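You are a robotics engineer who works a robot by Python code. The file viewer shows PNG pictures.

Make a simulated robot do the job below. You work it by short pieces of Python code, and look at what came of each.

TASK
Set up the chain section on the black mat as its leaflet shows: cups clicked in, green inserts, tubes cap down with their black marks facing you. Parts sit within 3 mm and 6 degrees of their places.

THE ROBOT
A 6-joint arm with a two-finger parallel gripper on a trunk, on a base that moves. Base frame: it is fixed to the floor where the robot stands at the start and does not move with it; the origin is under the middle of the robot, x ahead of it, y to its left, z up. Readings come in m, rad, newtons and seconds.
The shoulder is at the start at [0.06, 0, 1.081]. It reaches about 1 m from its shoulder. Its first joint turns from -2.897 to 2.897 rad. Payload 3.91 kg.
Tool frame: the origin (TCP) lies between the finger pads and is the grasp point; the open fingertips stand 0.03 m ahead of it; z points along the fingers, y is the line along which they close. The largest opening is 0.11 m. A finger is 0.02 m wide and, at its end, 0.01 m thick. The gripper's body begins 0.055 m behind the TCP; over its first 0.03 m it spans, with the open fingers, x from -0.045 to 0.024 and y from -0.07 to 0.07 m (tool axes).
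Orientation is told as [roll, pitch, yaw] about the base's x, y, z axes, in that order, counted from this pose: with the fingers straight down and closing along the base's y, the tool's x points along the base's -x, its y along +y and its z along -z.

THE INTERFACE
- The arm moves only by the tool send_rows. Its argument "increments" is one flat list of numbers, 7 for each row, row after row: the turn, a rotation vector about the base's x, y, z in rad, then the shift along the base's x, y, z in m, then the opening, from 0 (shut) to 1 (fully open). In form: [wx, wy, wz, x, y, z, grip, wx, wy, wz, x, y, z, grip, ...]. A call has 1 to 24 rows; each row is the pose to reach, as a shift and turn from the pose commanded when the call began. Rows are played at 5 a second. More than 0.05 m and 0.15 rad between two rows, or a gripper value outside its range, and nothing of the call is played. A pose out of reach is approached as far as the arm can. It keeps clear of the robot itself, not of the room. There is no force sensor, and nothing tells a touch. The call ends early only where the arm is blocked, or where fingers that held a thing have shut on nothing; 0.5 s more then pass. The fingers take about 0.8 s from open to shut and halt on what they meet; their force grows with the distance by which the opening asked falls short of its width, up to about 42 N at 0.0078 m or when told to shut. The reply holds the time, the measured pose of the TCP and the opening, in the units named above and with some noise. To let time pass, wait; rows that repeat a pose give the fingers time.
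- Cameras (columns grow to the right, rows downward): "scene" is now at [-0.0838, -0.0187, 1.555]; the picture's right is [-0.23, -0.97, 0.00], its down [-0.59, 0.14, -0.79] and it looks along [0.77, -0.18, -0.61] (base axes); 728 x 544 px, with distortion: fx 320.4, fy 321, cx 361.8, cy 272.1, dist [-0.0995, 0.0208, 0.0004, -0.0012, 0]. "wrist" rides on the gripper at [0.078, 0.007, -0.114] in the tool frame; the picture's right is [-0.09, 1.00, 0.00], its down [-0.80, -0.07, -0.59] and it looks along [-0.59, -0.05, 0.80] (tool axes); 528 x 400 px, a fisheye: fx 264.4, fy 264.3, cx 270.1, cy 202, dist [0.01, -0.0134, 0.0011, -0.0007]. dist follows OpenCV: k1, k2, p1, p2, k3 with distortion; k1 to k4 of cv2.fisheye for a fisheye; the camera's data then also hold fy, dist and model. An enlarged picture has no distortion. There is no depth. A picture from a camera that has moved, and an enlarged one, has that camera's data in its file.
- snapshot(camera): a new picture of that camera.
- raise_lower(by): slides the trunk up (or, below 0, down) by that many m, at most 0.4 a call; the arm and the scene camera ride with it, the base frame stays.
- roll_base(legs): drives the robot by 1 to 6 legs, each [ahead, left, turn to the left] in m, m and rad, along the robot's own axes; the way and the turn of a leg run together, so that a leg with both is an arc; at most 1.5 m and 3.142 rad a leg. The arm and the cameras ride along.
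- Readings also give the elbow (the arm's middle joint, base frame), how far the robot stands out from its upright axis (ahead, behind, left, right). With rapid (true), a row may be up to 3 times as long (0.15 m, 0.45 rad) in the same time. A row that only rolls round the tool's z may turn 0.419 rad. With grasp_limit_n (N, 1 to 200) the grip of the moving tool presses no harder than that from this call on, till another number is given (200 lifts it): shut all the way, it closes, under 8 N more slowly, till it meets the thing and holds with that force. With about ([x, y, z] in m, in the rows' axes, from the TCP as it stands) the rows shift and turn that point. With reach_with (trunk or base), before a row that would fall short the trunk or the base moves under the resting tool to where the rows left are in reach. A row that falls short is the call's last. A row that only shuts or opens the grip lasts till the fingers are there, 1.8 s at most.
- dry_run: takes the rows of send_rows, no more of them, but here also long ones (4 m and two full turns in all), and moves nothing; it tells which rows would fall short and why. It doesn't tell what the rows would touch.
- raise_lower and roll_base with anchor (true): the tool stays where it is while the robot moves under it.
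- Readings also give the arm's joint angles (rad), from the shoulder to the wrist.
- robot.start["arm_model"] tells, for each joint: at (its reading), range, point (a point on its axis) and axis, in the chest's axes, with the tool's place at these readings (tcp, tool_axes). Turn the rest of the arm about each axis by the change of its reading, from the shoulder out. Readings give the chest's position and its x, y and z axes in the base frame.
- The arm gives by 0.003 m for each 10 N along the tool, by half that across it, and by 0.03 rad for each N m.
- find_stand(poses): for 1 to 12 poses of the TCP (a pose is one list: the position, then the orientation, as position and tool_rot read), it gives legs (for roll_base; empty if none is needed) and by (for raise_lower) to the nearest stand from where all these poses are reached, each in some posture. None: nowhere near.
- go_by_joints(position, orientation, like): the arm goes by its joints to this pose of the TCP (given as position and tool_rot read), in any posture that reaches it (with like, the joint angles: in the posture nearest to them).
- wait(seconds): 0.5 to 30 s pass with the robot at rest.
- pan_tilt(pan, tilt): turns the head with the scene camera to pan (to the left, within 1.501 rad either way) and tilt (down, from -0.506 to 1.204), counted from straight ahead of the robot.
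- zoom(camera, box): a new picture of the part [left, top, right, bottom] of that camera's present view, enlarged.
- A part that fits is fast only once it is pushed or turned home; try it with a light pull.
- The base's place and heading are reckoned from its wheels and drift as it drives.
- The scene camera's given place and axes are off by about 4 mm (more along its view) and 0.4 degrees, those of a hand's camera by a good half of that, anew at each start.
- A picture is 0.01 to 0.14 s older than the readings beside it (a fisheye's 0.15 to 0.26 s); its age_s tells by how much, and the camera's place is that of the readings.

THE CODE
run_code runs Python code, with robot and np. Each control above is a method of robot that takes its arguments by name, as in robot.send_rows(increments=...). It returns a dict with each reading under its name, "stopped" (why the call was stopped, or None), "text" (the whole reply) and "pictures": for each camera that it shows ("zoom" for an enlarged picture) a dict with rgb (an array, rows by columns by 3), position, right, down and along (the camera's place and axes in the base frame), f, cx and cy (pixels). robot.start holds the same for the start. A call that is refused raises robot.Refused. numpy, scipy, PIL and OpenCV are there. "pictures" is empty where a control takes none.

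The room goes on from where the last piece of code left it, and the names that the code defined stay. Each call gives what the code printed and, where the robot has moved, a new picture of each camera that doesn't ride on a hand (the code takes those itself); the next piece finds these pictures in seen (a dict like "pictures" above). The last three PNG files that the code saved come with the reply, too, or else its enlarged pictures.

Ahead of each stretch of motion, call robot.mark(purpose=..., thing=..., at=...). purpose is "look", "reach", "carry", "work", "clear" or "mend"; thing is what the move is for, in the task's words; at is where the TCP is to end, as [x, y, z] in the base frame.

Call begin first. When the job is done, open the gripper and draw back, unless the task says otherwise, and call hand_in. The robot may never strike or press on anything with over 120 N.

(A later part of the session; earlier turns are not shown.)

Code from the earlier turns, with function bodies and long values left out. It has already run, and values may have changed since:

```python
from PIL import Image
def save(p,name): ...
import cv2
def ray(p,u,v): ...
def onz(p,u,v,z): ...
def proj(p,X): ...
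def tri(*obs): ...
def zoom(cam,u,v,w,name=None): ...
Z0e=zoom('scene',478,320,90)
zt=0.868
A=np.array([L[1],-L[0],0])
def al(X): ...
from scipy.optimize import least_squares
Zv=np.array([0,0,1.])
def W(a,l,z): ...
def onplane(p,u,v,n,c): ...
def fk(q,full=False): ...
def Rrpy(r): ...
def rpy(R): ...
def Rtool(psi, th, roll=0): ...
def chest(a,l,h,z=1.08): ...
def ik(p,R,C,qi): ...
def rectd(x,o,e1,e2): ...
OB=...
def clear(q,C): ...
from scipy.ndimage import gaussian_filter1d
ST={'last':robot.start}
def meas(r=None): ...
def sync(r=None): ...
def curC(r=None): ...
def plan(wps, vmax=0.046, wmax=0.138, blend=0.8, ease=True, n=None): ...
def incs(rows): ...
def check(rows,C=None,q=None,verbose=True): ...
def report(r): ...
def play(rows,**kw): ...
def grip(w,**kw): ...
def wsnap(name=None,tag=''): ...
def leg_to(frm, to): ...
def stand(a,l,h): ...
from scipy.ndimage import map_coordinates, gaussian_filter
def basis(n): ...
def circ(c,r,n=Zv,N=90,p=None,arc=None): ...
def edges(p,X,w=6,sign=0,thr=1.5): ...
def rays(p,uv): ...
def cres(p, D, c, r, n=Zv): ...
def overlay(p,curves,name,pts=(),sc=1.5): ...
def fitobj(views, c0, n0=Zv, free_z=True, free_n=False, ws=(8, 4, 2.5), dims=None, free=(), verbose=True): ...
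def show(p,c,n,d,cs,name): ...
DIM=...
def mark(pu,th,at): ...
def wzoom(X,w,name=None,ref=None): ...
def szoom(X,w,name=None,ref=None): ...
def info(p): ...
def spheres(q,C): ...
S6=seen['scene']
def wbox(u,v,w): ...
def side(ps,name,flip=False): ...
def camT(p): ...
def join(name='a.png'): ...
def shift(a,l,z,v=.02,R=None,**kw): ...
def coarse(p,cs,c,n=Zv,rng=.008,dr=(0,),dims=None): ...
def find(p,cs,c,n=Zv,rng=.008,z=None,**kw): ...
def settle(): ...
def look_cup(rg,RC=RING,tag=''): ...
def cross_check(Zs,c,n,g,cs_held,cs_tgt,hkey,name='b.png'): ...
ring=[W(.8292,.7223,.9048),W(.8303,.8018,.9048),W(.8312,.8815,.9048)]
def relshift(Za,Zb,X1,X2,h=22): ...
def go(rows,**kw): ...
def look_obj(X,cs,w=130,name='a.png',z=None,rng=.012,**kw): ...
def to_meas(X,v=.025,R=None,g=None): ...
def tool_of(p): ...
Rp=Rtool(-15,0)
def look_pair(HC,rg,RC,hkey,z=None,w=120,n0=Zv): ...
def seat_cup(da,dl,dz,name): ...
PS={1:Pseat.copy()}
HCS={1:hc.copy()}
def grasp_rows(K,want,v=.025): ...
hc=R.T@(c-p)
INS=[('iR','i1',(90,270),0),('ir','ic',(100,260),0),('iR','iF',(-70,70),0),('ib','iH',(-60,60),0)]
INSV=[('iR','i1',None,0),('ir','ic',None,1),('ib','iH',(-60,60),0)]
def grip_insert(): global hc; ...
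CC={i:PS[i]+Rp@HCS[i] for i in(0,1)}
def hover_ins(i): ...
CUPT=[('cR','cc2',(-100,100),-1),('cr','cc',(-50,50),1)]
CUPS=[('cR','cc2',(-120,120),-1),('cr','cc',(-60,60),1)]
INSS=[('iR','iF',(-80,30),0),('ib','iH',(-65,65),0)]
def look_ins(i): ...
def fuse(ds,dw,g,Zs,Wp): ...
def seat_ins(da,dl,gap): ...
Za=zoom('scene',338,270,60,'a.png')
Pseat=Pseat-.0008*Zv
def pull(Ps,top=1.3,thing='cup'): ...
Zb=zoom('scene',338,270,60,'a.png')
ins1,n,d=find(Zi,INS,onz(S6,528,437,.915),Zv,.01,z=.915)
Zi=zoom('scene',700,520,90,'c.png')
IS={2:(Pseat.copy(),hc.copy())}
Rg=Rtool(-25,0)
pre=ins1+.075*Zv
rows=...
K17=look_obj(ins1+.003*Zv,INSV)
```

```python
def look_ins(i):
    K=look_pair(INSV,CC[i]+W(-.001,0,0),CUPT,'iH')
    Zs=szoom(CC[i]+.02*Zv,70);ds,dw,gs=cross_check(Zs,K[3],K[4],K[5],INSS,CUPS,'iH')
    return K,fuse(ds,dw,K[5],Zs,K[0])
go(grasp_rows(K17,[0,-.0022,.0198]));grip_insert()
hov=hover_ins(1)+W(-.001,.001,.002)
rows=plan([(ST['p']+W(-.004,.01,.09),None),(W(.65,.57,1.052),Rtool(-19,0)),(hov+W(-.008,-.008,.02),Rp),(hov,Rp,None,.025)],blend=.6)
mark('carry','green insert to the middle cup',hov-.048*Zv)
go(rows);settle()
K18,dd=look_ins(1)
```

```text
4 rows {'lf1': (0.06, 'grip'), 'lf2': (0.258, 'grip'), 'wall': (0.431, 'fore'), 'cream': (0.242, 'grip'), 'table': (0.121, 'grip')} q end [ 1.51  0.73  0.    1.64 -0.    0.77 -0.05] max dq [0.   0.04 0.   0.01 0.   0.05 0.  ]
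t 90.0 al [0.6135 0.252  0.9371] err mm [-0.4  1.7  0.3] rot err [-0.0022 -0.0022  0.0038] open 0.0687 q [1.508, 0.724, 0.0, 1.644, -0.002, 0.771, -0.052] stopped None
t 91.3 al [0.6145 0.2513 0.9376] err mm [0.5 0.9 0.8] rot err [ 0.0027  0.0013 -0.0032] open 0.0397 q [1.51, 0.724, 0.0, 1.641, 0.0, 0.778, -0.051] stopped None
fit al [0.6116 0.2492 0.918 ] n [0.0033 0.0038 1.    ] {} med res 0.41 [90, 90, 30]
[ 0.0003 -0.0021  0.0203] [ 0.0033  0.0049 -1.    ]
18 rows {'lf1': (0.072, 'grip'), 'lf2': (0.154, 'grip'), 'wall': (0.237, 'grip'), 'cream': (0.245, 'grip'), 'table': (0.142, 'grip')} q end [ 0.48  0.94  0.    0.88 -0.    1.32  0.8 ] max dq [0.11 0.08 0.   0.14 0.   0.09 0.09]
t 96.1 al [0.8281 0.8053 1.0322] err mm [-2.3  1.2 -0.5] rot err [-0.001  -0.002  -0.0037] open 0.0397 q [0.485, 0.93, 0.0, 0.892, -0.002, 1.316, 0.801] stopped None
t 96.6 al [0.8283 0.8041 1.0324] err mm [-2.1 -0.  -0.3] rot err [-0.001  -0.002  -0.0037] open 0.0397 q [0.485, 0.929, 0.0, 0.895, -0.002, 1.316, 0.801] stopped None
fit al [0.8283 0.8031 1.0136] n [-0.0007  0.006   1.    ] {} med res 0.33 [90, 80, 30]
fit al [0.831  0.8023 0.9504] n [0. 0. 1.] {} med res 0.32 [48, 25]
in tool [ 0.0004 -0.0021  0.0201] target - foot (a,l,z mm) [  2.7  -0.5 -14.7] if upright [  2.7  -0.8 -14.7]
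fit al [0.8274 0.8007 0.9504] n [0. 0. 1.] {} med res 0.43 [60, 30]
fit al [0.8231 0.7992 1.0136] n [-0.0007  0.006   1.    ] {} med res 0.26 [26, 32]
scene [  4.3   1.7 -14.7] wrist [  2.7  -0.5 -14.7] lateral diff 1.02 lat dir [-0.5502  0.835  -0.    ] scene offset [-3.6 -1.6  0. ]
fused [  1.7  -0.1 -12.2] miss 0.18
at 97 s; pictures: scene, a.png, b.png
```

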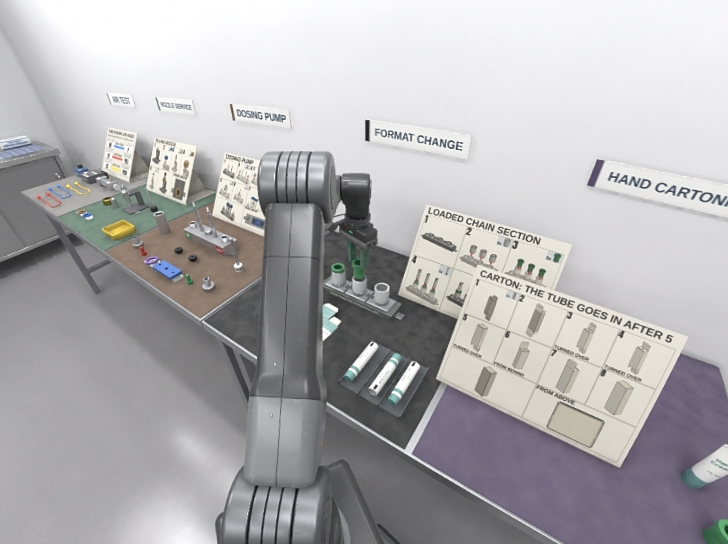

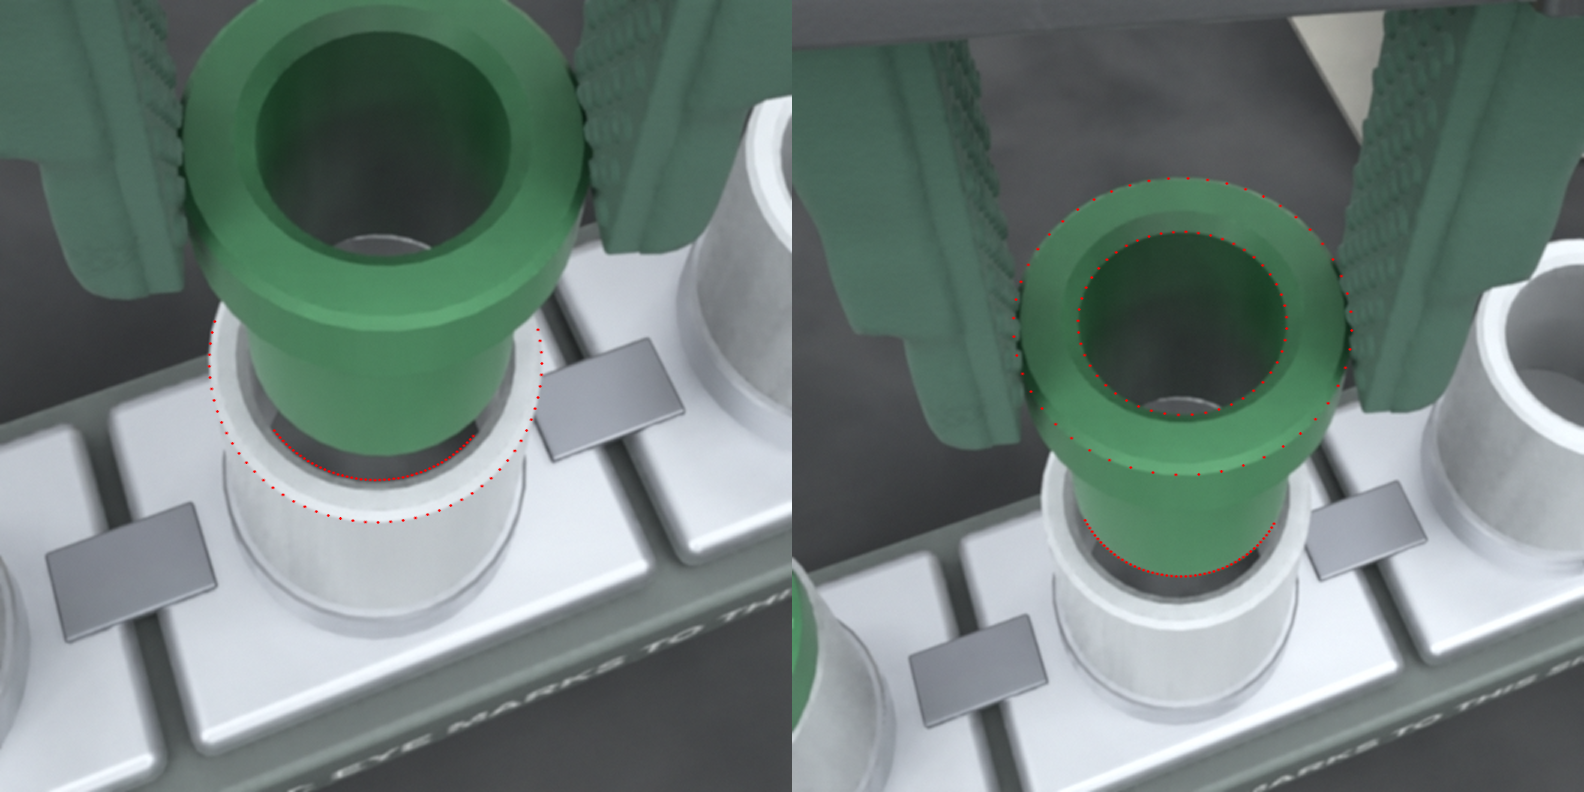

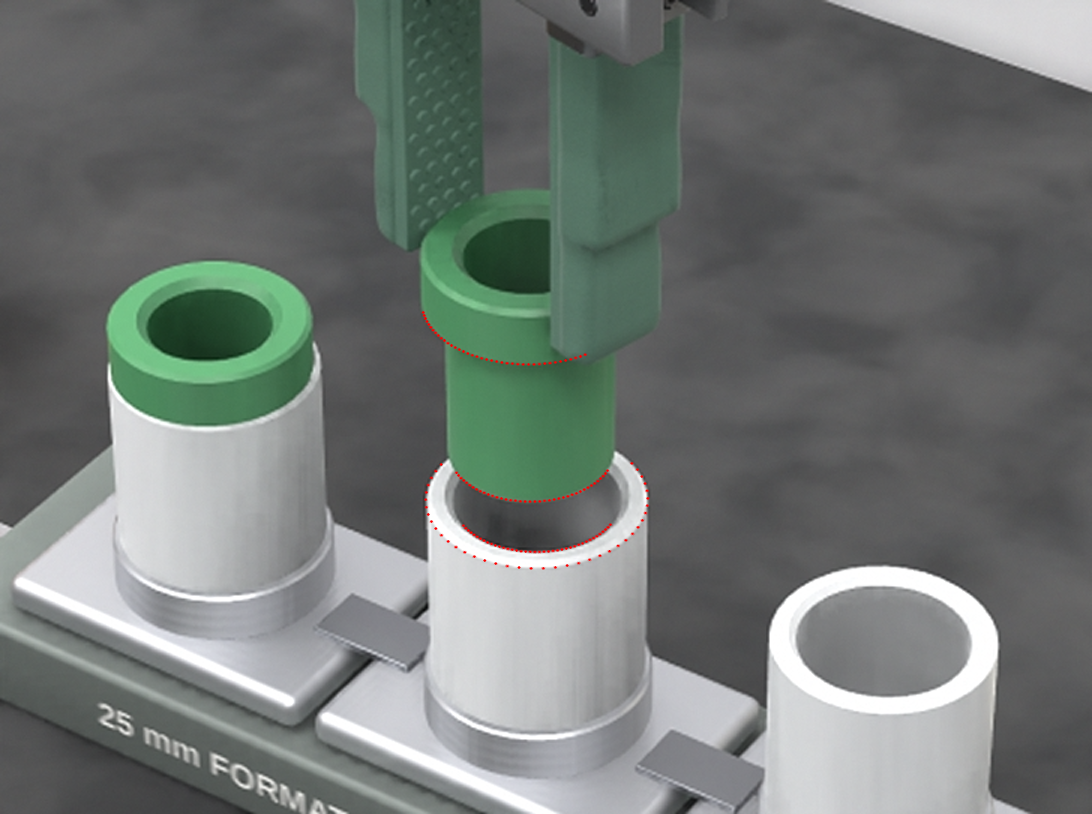

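```python
Pseat=seat_ins(*dd)
Za=zoom('scene',358,278,70,'a.png')
ins2=W(.624,-.090,.915)
print('cream',al(onz(Zi,440,50,zt)))
```

```text
t 97.7 al [0.8291 0.8023 1.011 ] err mm [-3.  -1.7  0.5] rot err [-0.001  -0.002  -0.0037] open 0.0397 q [0.489, 0.953, 0.0, 0.913, -0.002, 1.272, 0.799] stopped None
moved [  0.8014  -1.7938 -21.4   ]
t 99.1 al [0.831  0.8035 0.9846] err mm [-1.1 -0.6  7.4] rot err [-0.0008 -0.0006 -0.0027] open 0.0397 q [0.489, 0.99, 0.0, 0.929, -0.003, 1.22, 0.799] stopped None
moved [  2.7036  -0.6485 -47.8   ] expected -48.51378651985209
cream [ 0.7278 -0.0768  0.868 ]
at 99 s; pictures: scene, a.png
```

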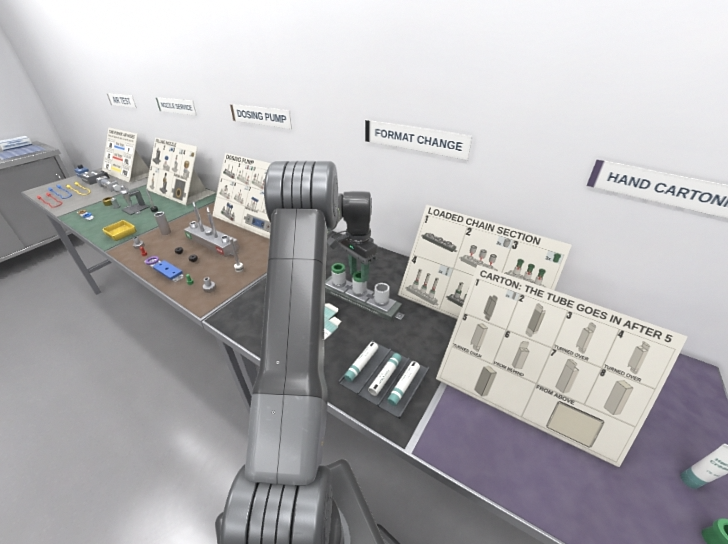

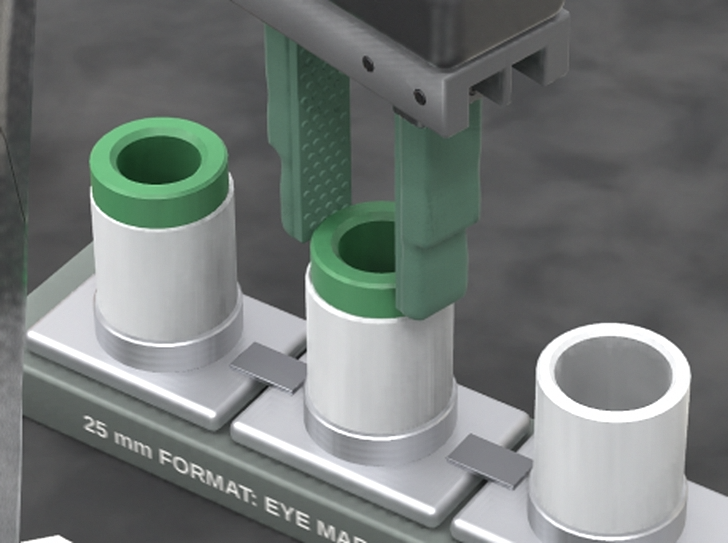

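```python
IS[1]=(Pseat.copy(),hc.copy())
OB['cream']=(np.array([.718,-.103,zt]),np.array([0,0,.15]),np.array([0,.055,0]))
def release_ins(Ps,nm):
    mark('clear','green insert in the %s cup'%nm,Ps+.04*Zv)
    play([(Ps-.0005*Zv,ST['R'],0),(Ps-.0005*Zv,ST['R'],.058/.11)])
release_ins(Pseat,'middle')
Rg=Rtool(-8,0);pre=ins2+.075*Zv
rows=plan([(Pseat+.046*Zv,None,None,.04),(W(.645,.53,1.03),Rtool(-13,0),.62),(pre+W(-.002,.015,.025),Rg),(pre,Rg,None,.03)],blend=.6,vmax=.049)
mark('reach','green insert at the right end of the purple mat',ins2+.02*Zv)
go(rows);settle()
K19=look_obj(ins2+.003*Zv,INSV);wsnap('b.png');
```

```text
t 100.1 al [0.831  0.8035 0.9841] err mm [-1.1 -0.6  0.4] rot err [-0.0038 -0.0015 -0.0047] open 0.0578 q [0.489, 0.984, 0.0, 0.935, -0.003, 1.218, 0.799] stopped None
23 rows {'lf1': (0.086, 'grip'), 'lf2': (0.138, 'grip'), 'wall': (0.236, 'grip'), 'cream': (0.053, 'grip'), 'table': (0.174, 'grip')} q end [ 1.94  1.17  0.    0.54  0.    1.43 -0.78] max dq [0.12 0.09 0.   0.17 0.   0.08 0.12]
t 105.9 al [ 0.6222 -0.0911  0.9891] err mm [-1.8 -1.1 -0.9] rot err [ 0.0028 -0.0001 -0.0029] open 0.067 q [1.941, 1.164, 0.0, 0.546, 0.0, 1.433, -0.777] stopped None
t 106.4 al [ 0.622  -0.0913  0.9891] err mm [-2.  -1.3 -0.9] rot err [ 0.0028 -0.0001 -0.0029] open 0.067 q [1.941, 1.164, 0.0, 0.546, 0.0, 1.433, -0.777] stopped None
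fit al [ 0.6247 -0.0973  0.9184] n [0. 0. 1.] {} med res 0.27 [90, 90, 30]
at 106 s; pictures: scene, a.png, b.png
```

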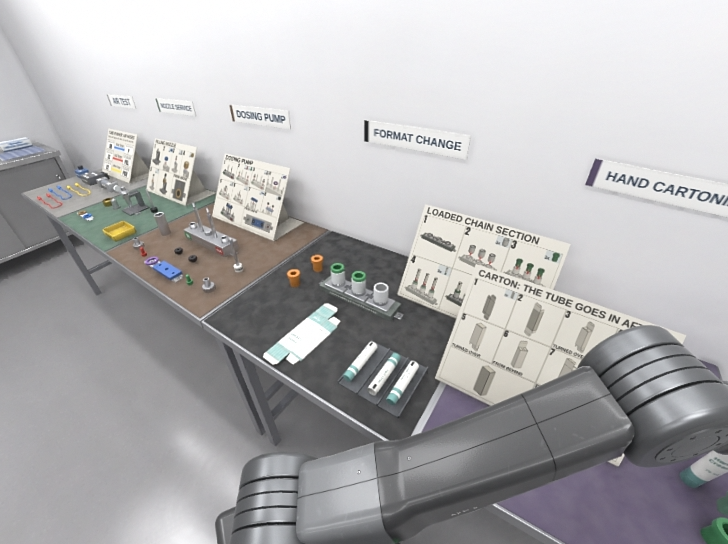

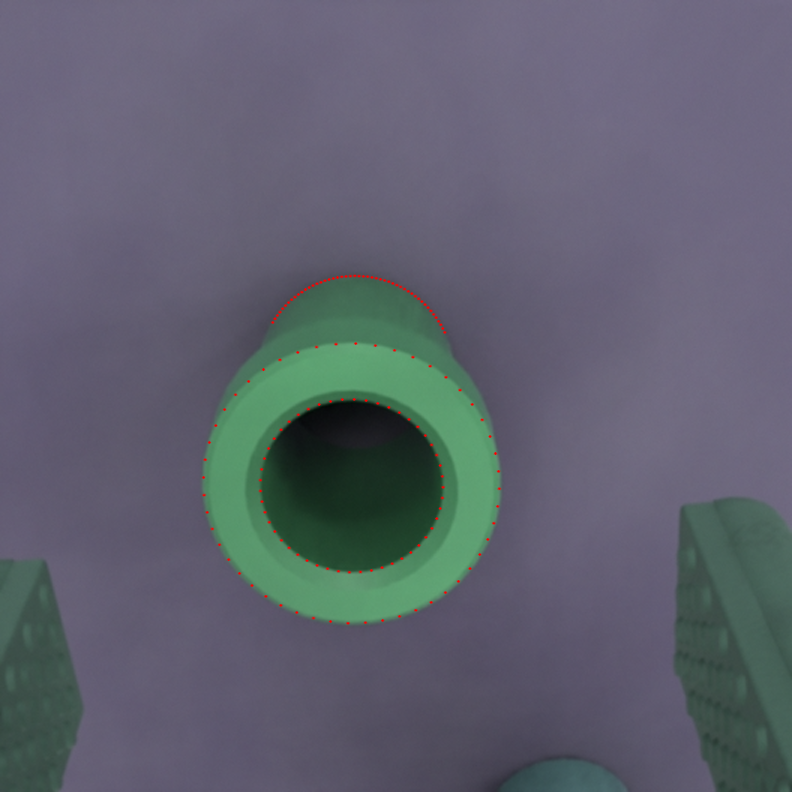

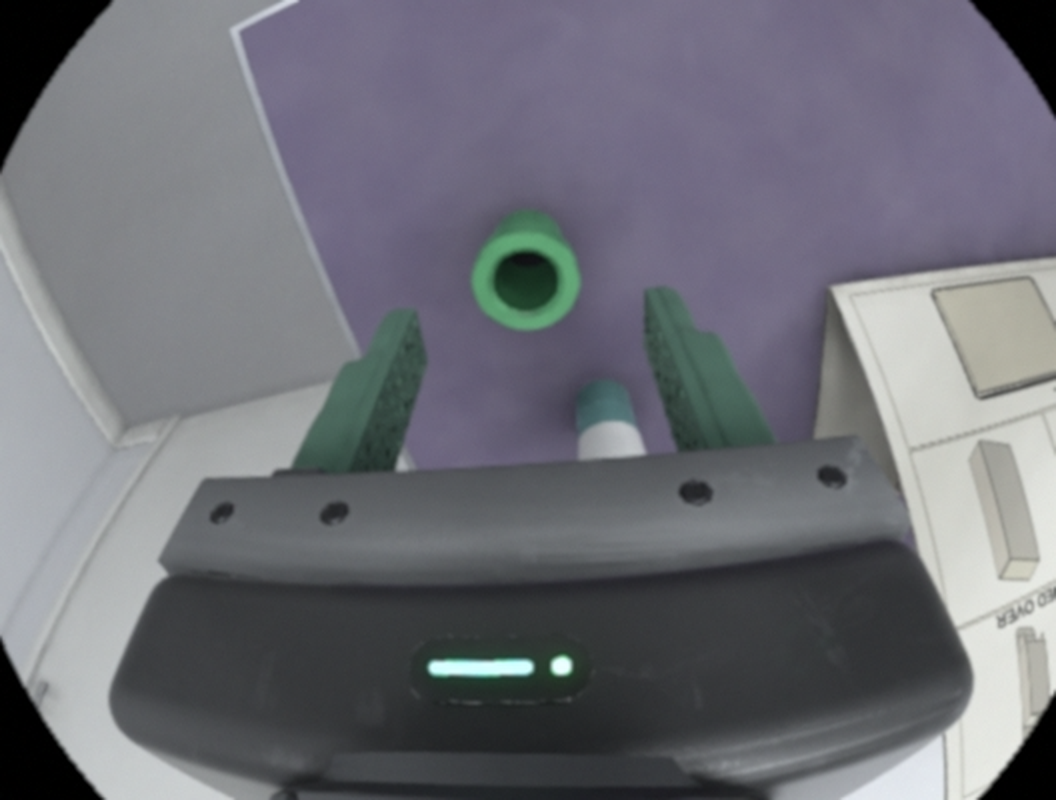

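```python
ZT=[zoom('scene',u,v,70) for u,v in[(404,382),(385,373),(362,361)]];ZTall=zoom('scene',385,376,110)
go(grasp_rows(K19,[0,-.0022,.0198]));grip_insert()
hov=hover_ins(0)+W(0,.001,.001)
rows=plan([(ST['p']+W(-.008,.015,.07),None),(W(.655,.54,1.05),Rtool(-13,0)),(hov+W(-.01,-.01,.02),Rp),(hov,Rp,None,.025)],blend=.6,vmax=.048)
mark('carry','green insert to the right cup',hov-.048*Zv)
go(rows);settle()
K20,dd=look_ins(0)
```

```text
4 rows {'lf1': (0.103, 'grip'), 'lf2': (0.408, 'grip'), 'wall': (0.397, 'fore'), 'cream': (0.037, 'grip'), 'table': (0.121, 'grip')} q end [ 1.94  1.23  0.    0.57 -0.    1.34 -0.78] max dq [0.   0.02 0.   0.01 0.   0.03 0.  ]
t 107.6 al [ 0.6271 -0.0924  0.9374] err mm [1.  1.2 0.2] rot err [ 0.0028 -0.0001 -0.0029] open 0.067 q [1.939, 1.229, 0.0, 0.562, 0.0, 1.351, -0.777] stopped None
t 109.0 al [ 0.6243 -0.0922  0.9371] err mm [-1.8  1.3 -0.1] rot err [ 0.0027 -0.0029 -0.0029] open 0.0401 q [1.941, 1.227, 0.0, 0.565, 0.003, 1.349, -0.778] stopped None
fit al [ 0.6251 -0.0947  0.9172] n [-0.0012  0.0072  1.    ] {} med res 0.37 [90, 90, 30]
[ 0.0009 -0.0021  0.0201] [ 0.002   0.0138 -1.    ]
22 rows {'lf1': (0.08, 'grip'), 'lf2': (0.133, 'grip'), 'wall': (0.234, 'grip'), 'cream': (0.041, 'grip'), 'table': (0.144, 'grip')} q end [ 0.59  0.88  0.    1.   -0.    1.26  0.69] max dq [0.11 0.09 0.   0.16 0.   0.07 0.12]
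t 114.6 al [0.8332 0.7263 1.03  ] err mm [-0.3  0.3 -1.2] rot err [-0.0012 -0.0034  0.0043] open 0.0401 q [0.599, 0.876, 0.0, 1.005, 0.0, 1.257, 0.682] stopped None
t 115.2 al [0.8333 0.7261 1.0298] err mm [-0.2  0.2 -1.4] rot err [-0.0012 -0.0034  0.0043] open 0.0401 q [0.599, 0.876, 0.0, 1.005, 0.0, 1.257, 0.682] stopped None
fit al [0.8327 0.7235 1.0108] n [0.0018 0.0155 0.9999] {} med res 0.23 [88, 80, 30]
fit al [0.8303 0.7207 0.9506] n [0. 0. 1.] {} med res 0.33 [42, 25]
in tool [ 0.0007 -0.0021  0.0203] target - foot (a,l,z mm) [ -2.3  -2.1 -11.7] if upright [ -2.4  -2.9 -11.7]
fit al [0.8268 0.7212 0.9506] n [0. 0. 1.] {} med res 0.47 [60, 30]
fit al [0.8273 0.7219 1.0108] n [0.0018 0.0155 0.9999] {} med res 0.33 [26, 32]
scene [ -0.4  -0.  -11.7] wrist [ -2.3  -2.1 -11.7] lateral diff 0.96 lat dir [-0.4702  0.8826 -0.    ] scene offset [-3.5  0.5  0. ]
fused [-3.3 -1.6 -8.9] miss 0.09
at 115 s; pictures: scene, a.png, b.png
```

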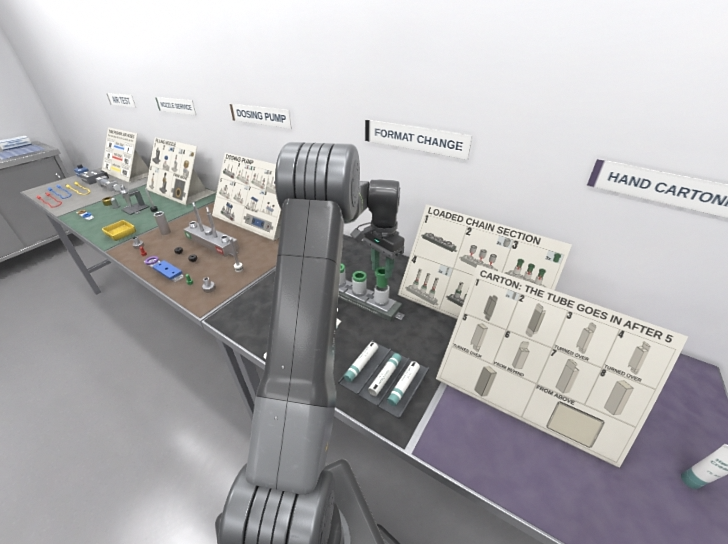

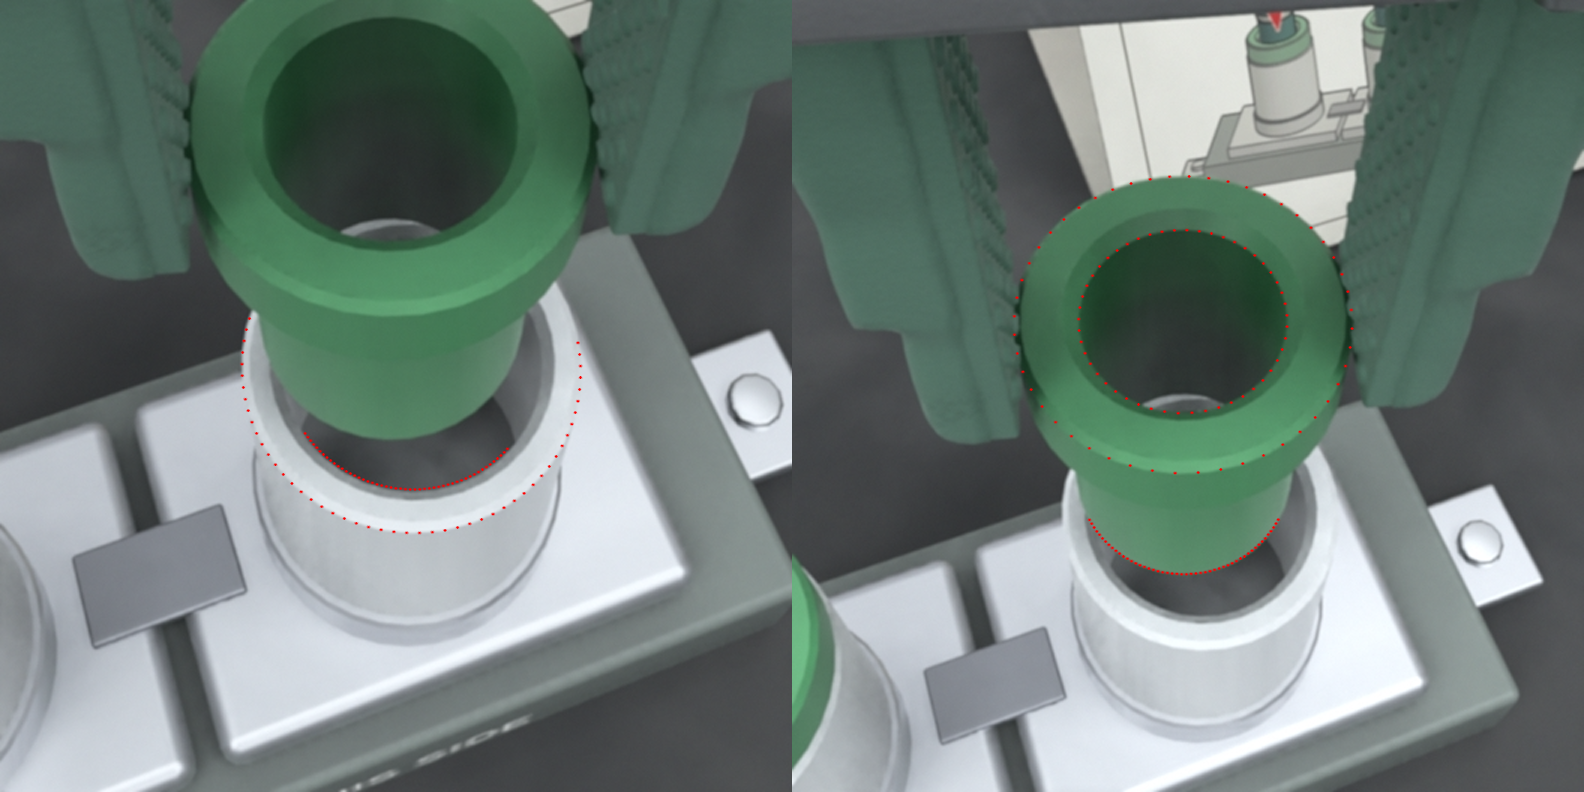

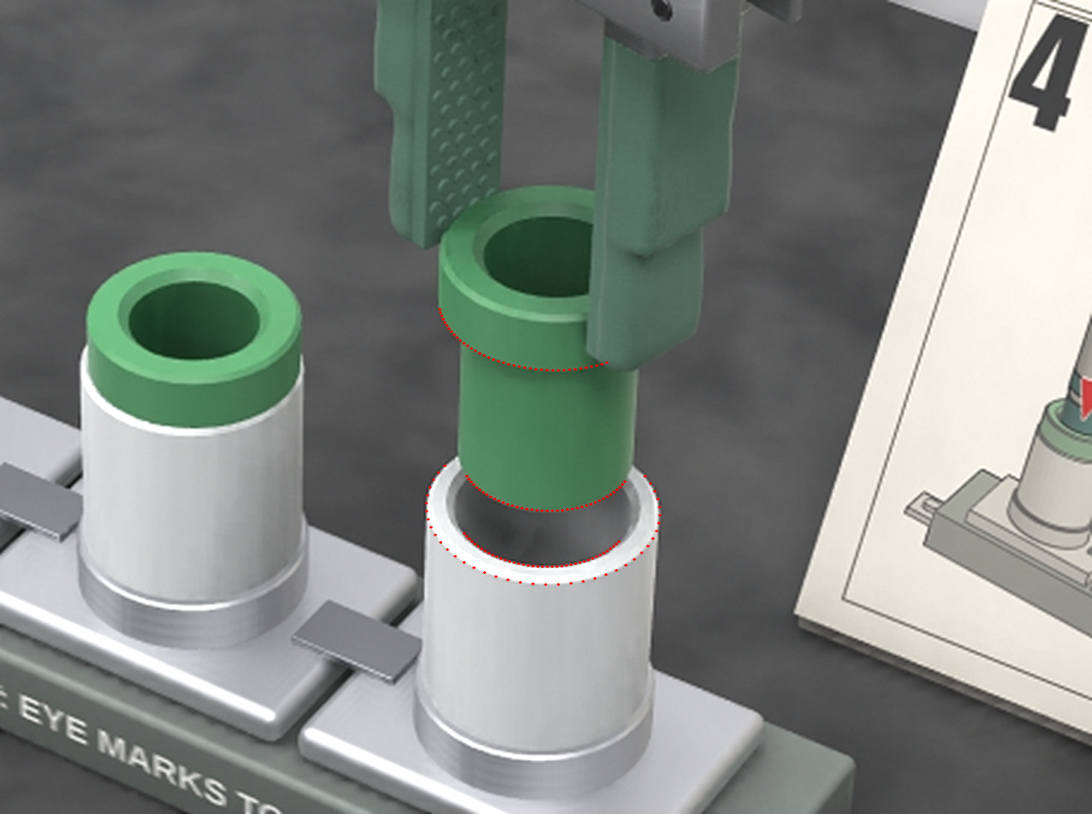

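```python
Pseat=seat_ins(dd[0],dd[1]-.2,dd[2]);IS[0]=(Pseat.copy(),hc.copy())
Za=zoom('scene',375,284,70,'a.png')
save(ZTall,'b.png');print(info(ZTall))
side(ZT[:2],'c.png')
```

```text
t 116.4 al [0.8284 0.724  1.0127] err mm [-1.7 -0.1  0.4] rot err [-0.0014 -0.0048  0.0033] open 0.0401 q [0.599, 0.883, 0.0, 1.045, -0.002, 1.204, 0.684] stopped None
moved [ -4.8512  -2.1061 -17.1   ]
t 117.8 al [0.8292 0.7236 0.9843] err mm [-1.  -0.5  5.3] rot err [ 0.0007 -0.0094  0.0023] open 0.0401 q [0.6, 0.92, 0.0, 1.066, 0.003, 1.145, 0.681] stopped None
moved [ -4.116   -2.5414 -45.5   ] expected -45.19843931991926
{'position': array([0.3823, 0.1734, 1.5549]), 'right': array([-0.1039, -0.9946, -0.0029]), 'down': array([-0.6006,  0.0651, -0.7969]), 'along': array([ 0.7927, -0.081 , -0.6041]), 'f': 2034.9, 'cx': 211.3, 'cy': -400.5, 'age_s': 0.018}
at 118 s; pictures: scene, a.png, b.png, c.png
```

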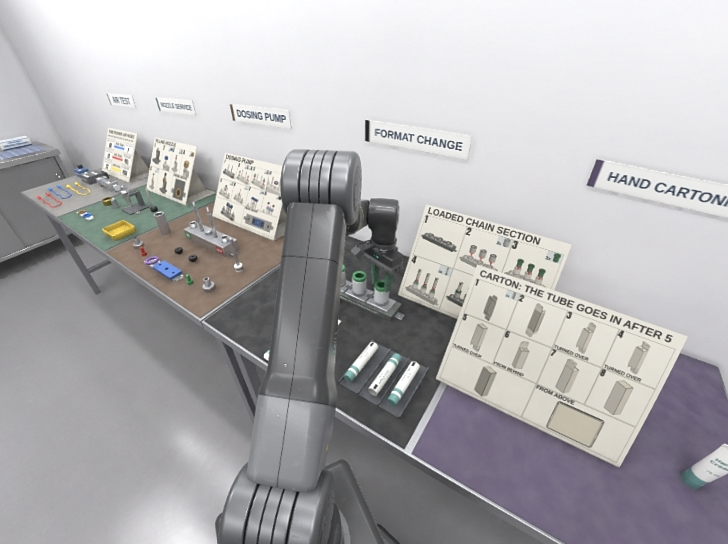

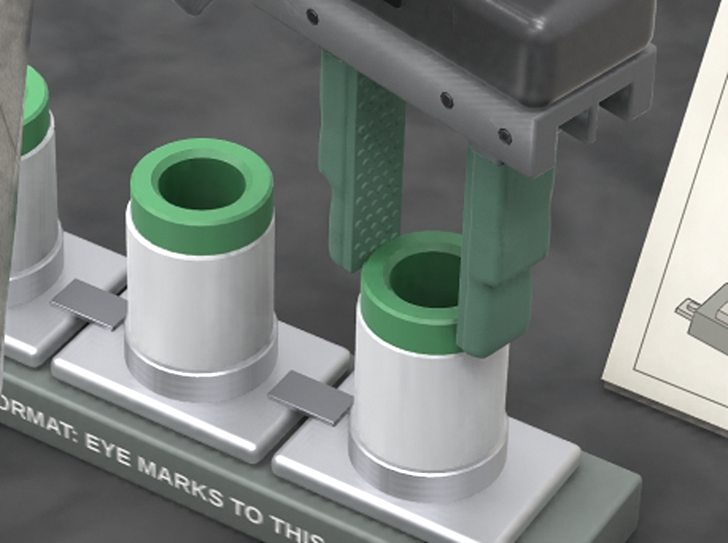

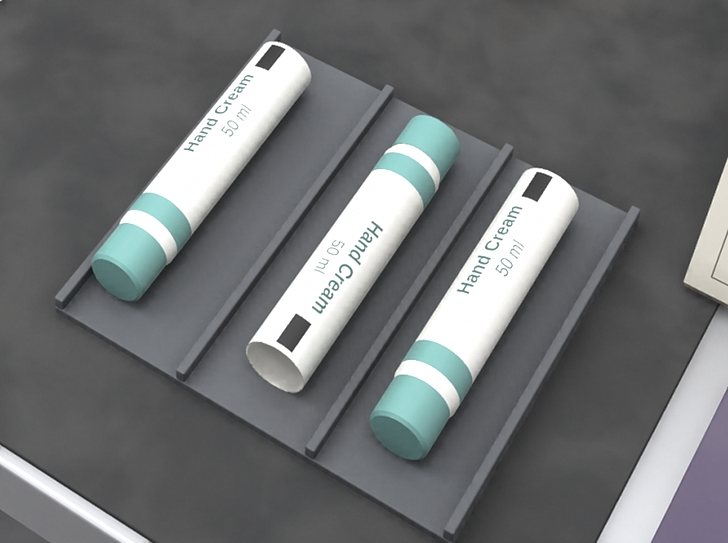

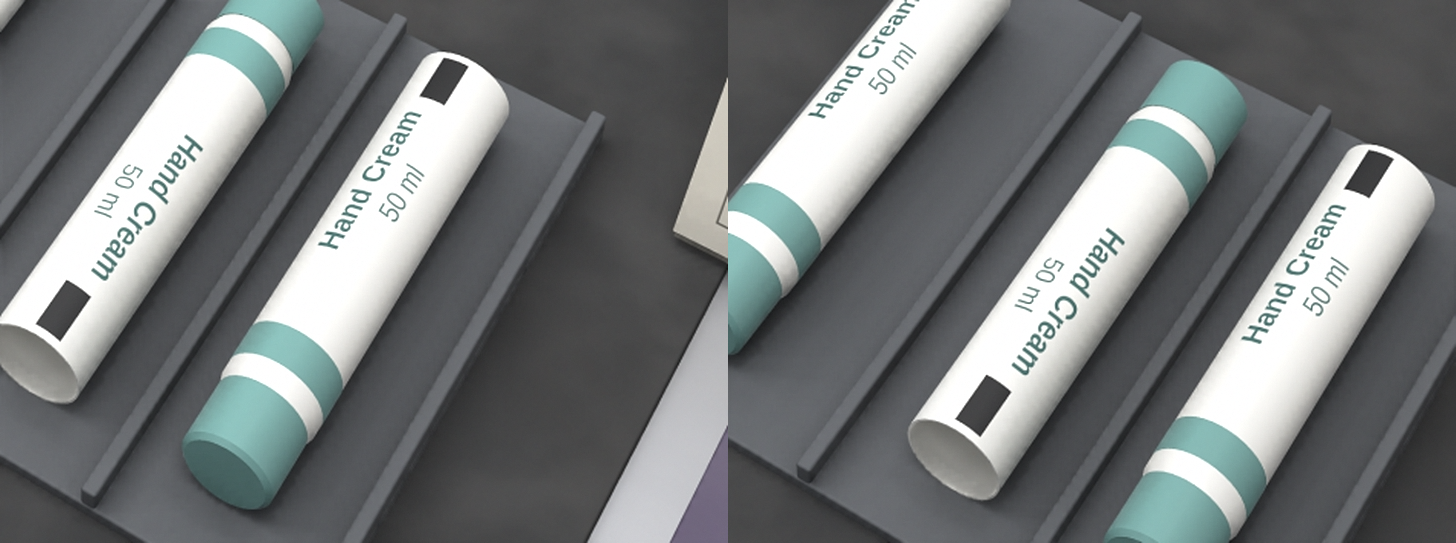

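```python
DIM.update(tR=.0124,tr=.0115,tL=.125,tS=.105,tL1=.124)
def sil(p,e,n,r,s0,s1,side_,N=30):
    v=p['position']-e;v=v-n*(v@n);dd_=np.linalg.norm(v);v/=dd_;w=np.cross(n,v)*side_;ca=r/dd_
    return e-np.outer(np.linspace(s0,s1,N),n)+r*(ca*v+np.sqrt(1-ca*ca)*w)
def lres(p,D,e,n,r):
    m=np.cross(D,n);m/=np.linalg.norm(m,axis=1)[:,None]
    return (np.abs(m@(e-p['position']))-r)/np.linalg.norm(e-.06*n-p['position'])*p['f']
def tcurves(p,F,e,n,d):
    out=[]
    for f in F:
        if f[0]=='L': out.append(sil(p,e,n,d[f[1]],f[2],f[3],f[4]))
        else: out.append(circ(e-n*d[f[2]],d[f[1]],n,p=p,arc=f[3],N=30))
    return out
def fittube(views,e,n,z=None,flat=False,free=(),ws=(10,6,3,2.5),verbose=True):
    d=dict(DIM);e=np.array(e,float);n=np.array(n,float)/np.linalg.norm(n)
    for w in ws:
        obs=[(p,f,rays(p,edges(p,X,w,0))) for p,F in views for f,X in zip(F,tcurves(p,F,e,n,d))]
        obs=[o for o in obs if len(o[2])];u,v,_=basis(n)
        def unpack(x):
            dd_=dict(d)
            for i,k in enumerate(free): dd_[k]=d[k]+x[5+i]
            nn=n+(u*x[3]+v*x[4])*15;return e+x[:3],nn/np.linalg.norm(nn),dd_
        def fn(x):
            ee,nn,dd_=unpack(x)
            r=[lres(p,D,ee,nn,dd_[f[1]]) if f[0]=='L' else cres(p,D,ee-nn*dd_[f[2]],dd_[f[1]],nn) for p,f,D in obs]+[x*1e-1]
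            if z is not None: r.append(np.ones(200)*(ee[2]-z)*1000)
            if flat: r.append(np.ones(200)*nn[2]*100)
            return np.concatenate(r)
        s=least_squares(fn,np.zeros(5+len(free)),loss='soft_l1',f_scale=.5,x_scale=1e-3);e,n,d=unpack(s.x)
    k=sum(len(o[2]) for o in obs)
    if verbose: print('tube end',al(e),'axis',al(n),{k_:round(float(d[k_]),4) for k_ in free},'res',np.median(np.abs(s.fun[:k])).round(2),[len(o[2]) for o in obs])
    return e,n,d
def markdir(p,e,n,ref,r=None,name=None):
    # unwrap the tube's end and find the dark patch; angle about n from ref
    r=r or DIM['tR'];u=ref-n*(ref@n);u/=np.linalg.norm(u);v=np.cross(n,u)
    ang=np.radians(np.arange(-75,75.01,.5));s=np.linspace(.001,.018,35)
    Nn=np.cos(ang)[:,None]*u+np.sin(ang)[:,None]*v
    X=e-s[:,None,None]*n+r*Nn[None];uv=proj(p,X.reshape(-1,3))
    I=map_coordinates(p['rgb'].astype(float).mean(2),[uv[:,1],uv[:,0]],order=1).reshape(len(s),-1)
    vv=p['position']-X[15];vis=np.sum(vv*Nn,1)/np.linalg.norm(vv-np.outer(vv@n,n),axis=1)>.35
    pr=I[(s>.005)&(s<.011)].mean(0);sm=gaussian_filter1d(pr,16);i=np.argmin(np.where(vis,sm,999));lo=pr[i]
    def ed(sg):
        hi=pr[int(np.clip(i+sg*46,0,len(pr)-1))];th=(lo+hi)/2;j=i
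        while 0<j<len(pr)-1 and pr[j]<th:j+=sg
        return np.degrees(ang[j-sg]+(ang[j]-ang[j-sg])*(th-pr[j-sg])/(pr[j]-pr[j-sg]))
    a,b=ed(-1),ed(1);m=(a+b)/2
    if name: Image.fromarray(cv2.resize(I.astype(np.uint8),None,fx=2,fy=8)).save(name)
    print('mark from %.1f to %.1f, centre %.1f deg'%(a,b,m))
    return m,np.cos(np.radians(m))*u+np.sin(np.radians(m))*v
BODY=[('L','tR',.005,.10,1),('L','tR',.005,.10,-1),('L','tr',.11,.122,1),('L','tr',.11,.122,-1)]
TF=BODY+[('C','tR','0',(-75,75)),('C','tr','tL1',(105,255))]
TFm=BODY+[('C','tR','0',(100,260)),('C','tr','tL1',(-75,75))]
TUB=[];cv_=[]
for (eo,cp,F) in [((550,198),(395,438),TF),((275,367),(433,143),TFm),((283,70),(117,280),TF)]:
    e=onz(ZTall,*eo,.882);c=onz(ZTall,*cp,.882)
    e,n,d=fittube([(ZTall,F)],e,e-c,z=.882,flat=True,free=('tR','tr','tL1'));m,md=markdir(ZTall,e,n,Zv,d['tR']);TUB.append((e,n,m,md));cv_+=tcurves(ZTall,F,e,n,d)+[np.array([e-.008*n+d['tR']*md])]
overlay(ZTall,cv_,'a.png')
print('rails',[al(onz(ZTall,u,v,.875)) for u,v in[(449,531),(634,209),(311,447),(508,146),(181,371),(388,87),(59,300),(276,30)]])
```

```text
tube end [0.6802 0.5352 0.882 ] axis [ 1.     -0.0063 -0.    ] {'tR': 0.0124, 'tr': 0.0117, 'tL1': 0.1233} res 0.03 [30, 30, 30, 30, 30, 30]
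mark from -27.5 to 4.1, centre -11.7 deg
tube end [0.5563 0.5868 0.882 ] axis [-1.     0.007  0.   ] {'tR': 0.0125, 'tr': 0.0117, 'tL1': 0.123} res 0.05 [30, 30, 30, 30, 30, 30]
mark from -27.3 to 4.4, centre -11.5 deg
tube end [0.6787 0.6562 0.882 ] axis [ 1.     -0.0062 -0.    ] {'tR': 0.0125, 'tr': 0.0117, 'tL1': 0.1233} res 0.03 [30, 30, 30, 30, 30, 30]
mark from -26.9 to 4.2, centre -11.4 deg
rails [array([0.5391, 0.5056, 0.875 ]), array([0.696 , 0.5051, 0.875 ]), array([0.54  , 0.5614, 0.875 ]), array([0.6966, 0.5607, 0.875 ]), array([0.5399, 0.6169, 0.875 ]), array([0.6967, 0.6165, 0.875 ]), array([0.5396, 0.6724, 0.875 ]), array([0.6977, 0.6723, 0.875 ])]
at 118 s; pictures: a.png
```

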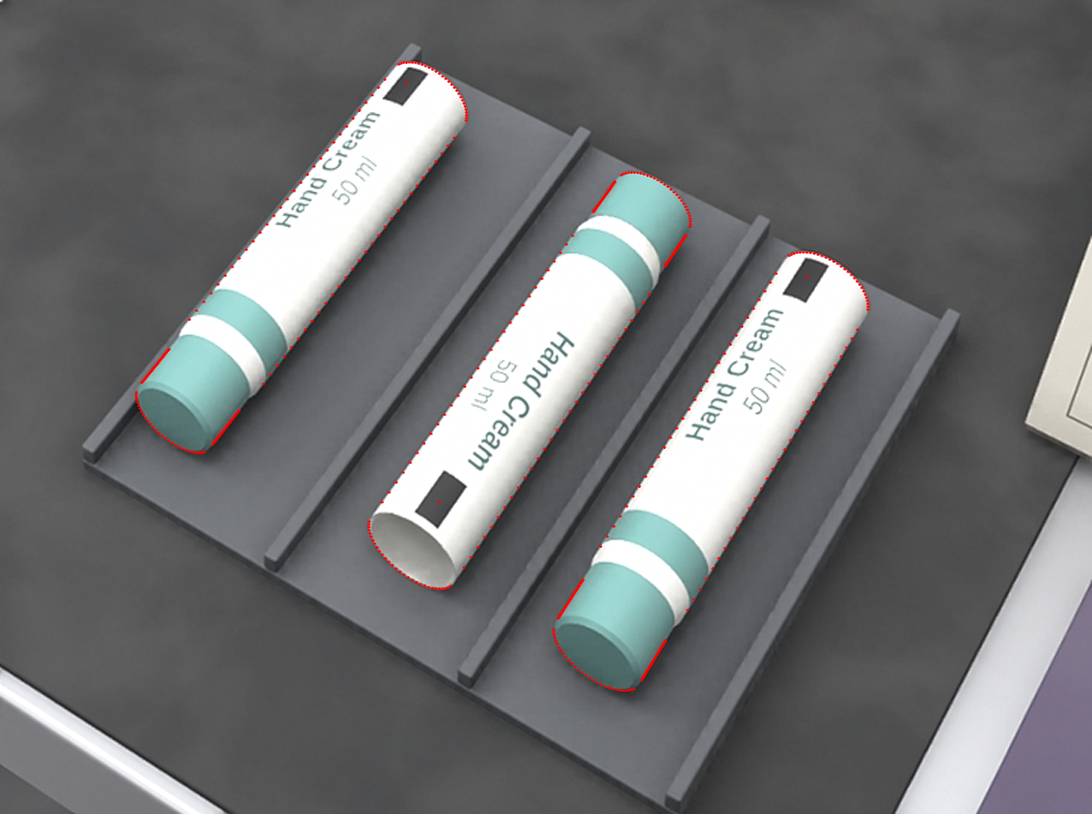

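```python
DIM.update(tR=.0125,tr=.0117,tL1=.1233,tL=.124)
IT={i:IS[i][0]+Rp@IS[i][1]+.0022*Rp[:,1] for i in IS};print({i:al(v) for i,v in IT.items()})
print({i:al(PS[i]+Rp@HCS[i]+.0022*Rp[:,1]) for i in PS})
C=curC();qn=np.array(ST['last']['joint angles'])
def pick_pose(k,R,s=.032,dep=.005):
    e,n=TUB[k][:2];X=e-s*n;sn=abs(R[2,0]);cs=-R[2,2]
    return X-R[:,2]*(.03-(dep-.01*sn)/cs)
for nm,k,Rk,i,Rq in[('R',0,Rtool(0,0),2,Rtool(11,90)),('R',0,Rtool(0,0),1,Rtool(11,90)),('L',2,Rtool(0,-25),2,Rtool(11,65)),('L',2,Rtool(0,-25),1,Rtool(11,65)),('L',2,Rtool(0,-25),0,Rtool(11,65)),('M',1,Rtool(0,25),0,Rtool(11,65,180)),('M',1,Rtool(0,25),2,Rtool(11,65,180)),('M',1,Rtool(0,0),2,Rtool(11,90,180)),('M',1,Rtool(0,15),1,Rtool(11,75,180))]:
    pk=pick_pose(k,Rk);q1,e1=ik(pk,Rk,C,[1,.6,0,1.9,0,.6,0]);print(nm,i,'pick',q1.round(2),round(e1,4),clear(q1,C)['lf1'])
    pp=IT[i]+.04*Zv-.026*Rq[:,2]
    for qi in([.4,.6,0,1.9,.5,-.8,-.3],[.4,.6,0,1.9,-2.3,.8,2.5]):
        if nm=='M': qi[6]-=np.pi*np.sign(qi[6])
        q2,e2=ik(pp,Rq,C,qi);q3,_=ik(pp+.07*Zv,Rq,C,q2);print('    place',q2.round(2),'hover',q3.round(2),round(e2,4),clear(q2,C)['lf1'],clear(q2,C)['table'])
```

```text
{2: array([0.8302, 0.8848, 0.9637]), 1: array([0.8319, 0.8042, 0.9639]), 0: array([0.8293, 0.7245, 0.9659])}
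{1: array([0.8312, 0.8033, 0.9499]), 0: array([0.8327, 0.7253, 0.9496])}
R 2 pick [ 0.84  0.72  0.    1.82 -0.    0.6   0.18] 0.0 (0.036, 'grip')
    place [ 0.21  1.02  0.    1.48  0.72 -1.06 -0.41] hover [ 0.22  0.87  0.    1.49  0.78 -0.96 -0.52] 0.0 (0.307, 'grip') (0.023, 'cam')
    place [ 0.44  1.05  0.    1.65 -2.71  1.17  2.96] hover [ 0.43  0.9   0.    1.68 -2.68  1.05  2.9 ] 0.0 (0.267, 'fore') (0.023, 'cam')
R 1 pick [ 0.84  0.72  0.    1.82 -0.    0.6   0.18] 0.0 (0.036, 'grip')
    place [ 0.33  0.99  0.    1.64  0.56 -1.13 -0.26] hover [ 0.33  0.82  0.    1.66  0.6  -1.   -0.36] 0.0 (0.227, 'grip') (0.023, 'cam')
    place [ 0.6   1.01  0.    1.77 -2.9   1.22  3.05] hover [ 0.6   0.84  0.    1.79 -2.88  1.08  3.01] 0.0 (0.194, 'fore') (0.023, 'cam')
L 2 pick [0.65 0.9  0.   1.44 0.16 1.22 0.28] 0.0 (0.102, 'grip')
    place [ 0.3   0.83  0.    1.39  1.29 -0.5  -1.01] hover [ 0.33  0.7   0.    1.36  1.57 -0.45 -1.34] 0.0 (0.311, 'grip') (0.093, 'cam')
    place [ 0.43  0.87  0.    1.64 -2.46  0.58  2.72] hover [ 0.42  0.74  0.    1.64 -2.28  0.5   2.52] 0.0 (0.287, 'fore') (0.093, 'cam')
L 1 pick [0.65 0.9  0.   1.44 0.16 1.22 0.28] 0.0 (0.102, 'grip')
    place [ 0.4   0.77  0.    1.55  0.99 -0.48 -0.74] hover [ 0.44  0.63  0.    1.5   1.33 -0.36 -1.14] 0.0 (0.232, 'grip') (0.093, 'cam')
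    place [ 0.61  0.8   0.    1.75 -2.76  0.57  2.91] hover [ 0.6   0.66  0.    1.74 -2.63  0.44  2.77] 0.0 (0.213, 'fore') (0.093, 'cam')
L 0 pick [0.65 0.9  0.   1.44 0.16 1.22 0.28] 0.0 (0.102, 'grip')
    place [ 0.51  0.73  0.    1.7   0.65 -0.49 -0.45] hover [ 0.55  0.57  0.    1.64  0.97 -0.31 -0.82] 0.0 (0.154, 'grip') (0.095, 'cam')
    place [ 0.79  0.75  0.    1.82 -3.07  0.56  3.1 ] hover [ 0.79  0.59  0.    1.79 -3.04  0.38  3.06] 0.0 (0.153, 'fore') (0.095, 'cam')
M 0 pick [ 0.89  0.59  0.    2.09  1.98 -0.06 -1.86] 0.0 (0.139, 'grip')
    place [ 0.51  0.73  0.    1.7   0.65 -0.49  2.69] hover [ 0.55  0.57  0.    1.64  0.97 -0.31  2.32] 0.0 (0.152, 'grip') (0.133, 'grip')
    place [ 0.79  0.75  0.    1.82 -3.07  0.56 -0.04] hover [ 0.79  0.59  0.    1.79 -3.04  0.38 -0.08] 0.0 (0.152, 'grip') (0.133, 'grip')
M 2 pick [ 0.89  0.59  0.    2.09  1.98 -0.06 -1.86] 0.0 (0.139, 'grip')
    place [ 0.3   0.83  0.    1.39  1.29 -0.5   2.13] hover [ 0.33  0.7   0.    1.36  1.57 -0.45  1.8 ] 0.0 (0.31, 'grip') (0.131, 'grip')
    place [ 0.43  0.87  0.    1.64 -2.46  0.58 -0.43] hover [ 0.42  0.74  0.    1.64 -2.28  0.5  -0.62] 0.0 (0.287, 'fore') (0.131, 'grip')
M 2 pick [ 0.67  0.66  0.    1.98 -0.    0.5   0.36] 0.0 (0.099, 'grip')
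    place [ 0.21  1.02  0.    1.48  0.72 -1.06  2.73] hover [ 0.22  0.87  0.    1.49  0.78 -0.96  2.62] 0.0 (0.306, 'grip') (0.086, 'wrist')
    place [ 0.44  1.05  0.    1.65 -2.71  1.17 -0.18] hover [ 0.43  0.9   0.    1.68 -2.68  1.05 -0.24] 0.0 (0.267, 'fore') (0.069, 'fore')
M 1 pick [ 0.98  0.63  0.    2.26 -2.44  0.02  2.48] 0.0 (0.124, 'grip')
    place [ 0.35  0.85  0.    1.62  0.72 -0.74  2.7 ] hover [ 0.37  0.69  0.    1.59  0.86 -0.6   2.5 ] 0.0 (0.228, 'grip') (0.114, 'grip')
    place [ 0.6   0.87  0.    1.78 -2.84  0.83 -0.15] hover [ 0.6   0.72  0.    1.78 -2.79  0.69 -0.22] 0.0 (0.207, 'fore') (0.114, 'grip')
at 118 s; pictures: none, as the robot has not moved
```

```python
release_ins(Pseat,'right')
Rg=Rtool(-.4,0);pk=pick_pose(0,Rg)+W(.001,0,0);pre=pk+.045*Zv
rows=plan([(Pseat+.046*Zv,None,None,.04),(pre+W(.01,.015,.05),Rg,.04/.11),(pre,Rg,None,.03)],blend=.6)
mark('reach','tube on the right of the tray',pk)
go(rows);settle()
def look_tube(k,F,name='a.png'):
    e,n=TUB[k][:2];Wp=wsnap();z1=wzoom(e-.06*n,230,ref=Wp);z2=wzoom(e-.01*n,90,ref=Wp);pt,Rt=tool_of(Wp)
    e,n,d=fittube([(z1,F)],e-.0022*Rt[:,1]+.001*Zv,n,ws=(14,10,6,3,2.5));m,md=markdir(z2,e,n,Zv)
    overlay(z1,tcurves(z1,F,e,n,d),'t1.png');overlay(z2,tcurves(z2,F,e,n,d)+[np.array([e-.008*n+d['tR']*md])],'t2.png');join(name)
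    return Wp,z1,z2,e,n,md
K21=look_tube(0,BODY+[('C','tR','0',(-75,75)),('C','tr','tL1',(-60,60))])
Zs=szoom(TUB[0][0]-.05*A,90,'b.png')
```

```text
t 118.5 al [0.8289 0.7244 0.9859] err mm [-1.3  0.3  0.4] rot err [0.0036 0.0002 0.0023] open 0.0585 q [0.599, 0.916, 0.0, 1.063, 0.002, 1.161, 0.681] stopped None
10 rows {'lf1': (0.057, 'grip'), 'lf2': (0.122, 'grip'), 'wall': (0.239, 'grip'), 'cream': (0.507, 'grip'), 'table': (0.136, 'grip')} q end [ 0.85  0.61  0.    1.8  -0.    0.72  0.18] max dq [0.05 0.07 0.   0.14 0.   0.08 0.09]
t 121.7 al [0.6462 0.5358 0.9521] err mm [-3.   0.5  0.1] rot err [ 0.0043  0.0068 -0.0065] open 0.0413 q [0.841, 0.613, 0.0, 1.805, 0.0, 0.726, 0.194] stopped None
t 122.2 al [0.6464 0.5357 0.9521] err mm [-2.8  0.3  0.1] rot err [ 0.0043  0.0068 -0.0065] open 0.0413 q [0.843, 0.613, 0.0, 1.805, 0.002, 0.728, 0.192] stopped None
tube end [0.6802 0.5319 0.8834] axis [ 0.9999 -0.0054  0.0106] {} res 0.17 [30, 30, 30, 30, 30, 30]
mark from -27.6 to 4.0, centre -11.8 deg
at 122 s; pictures: scene, a.png, b.png
```

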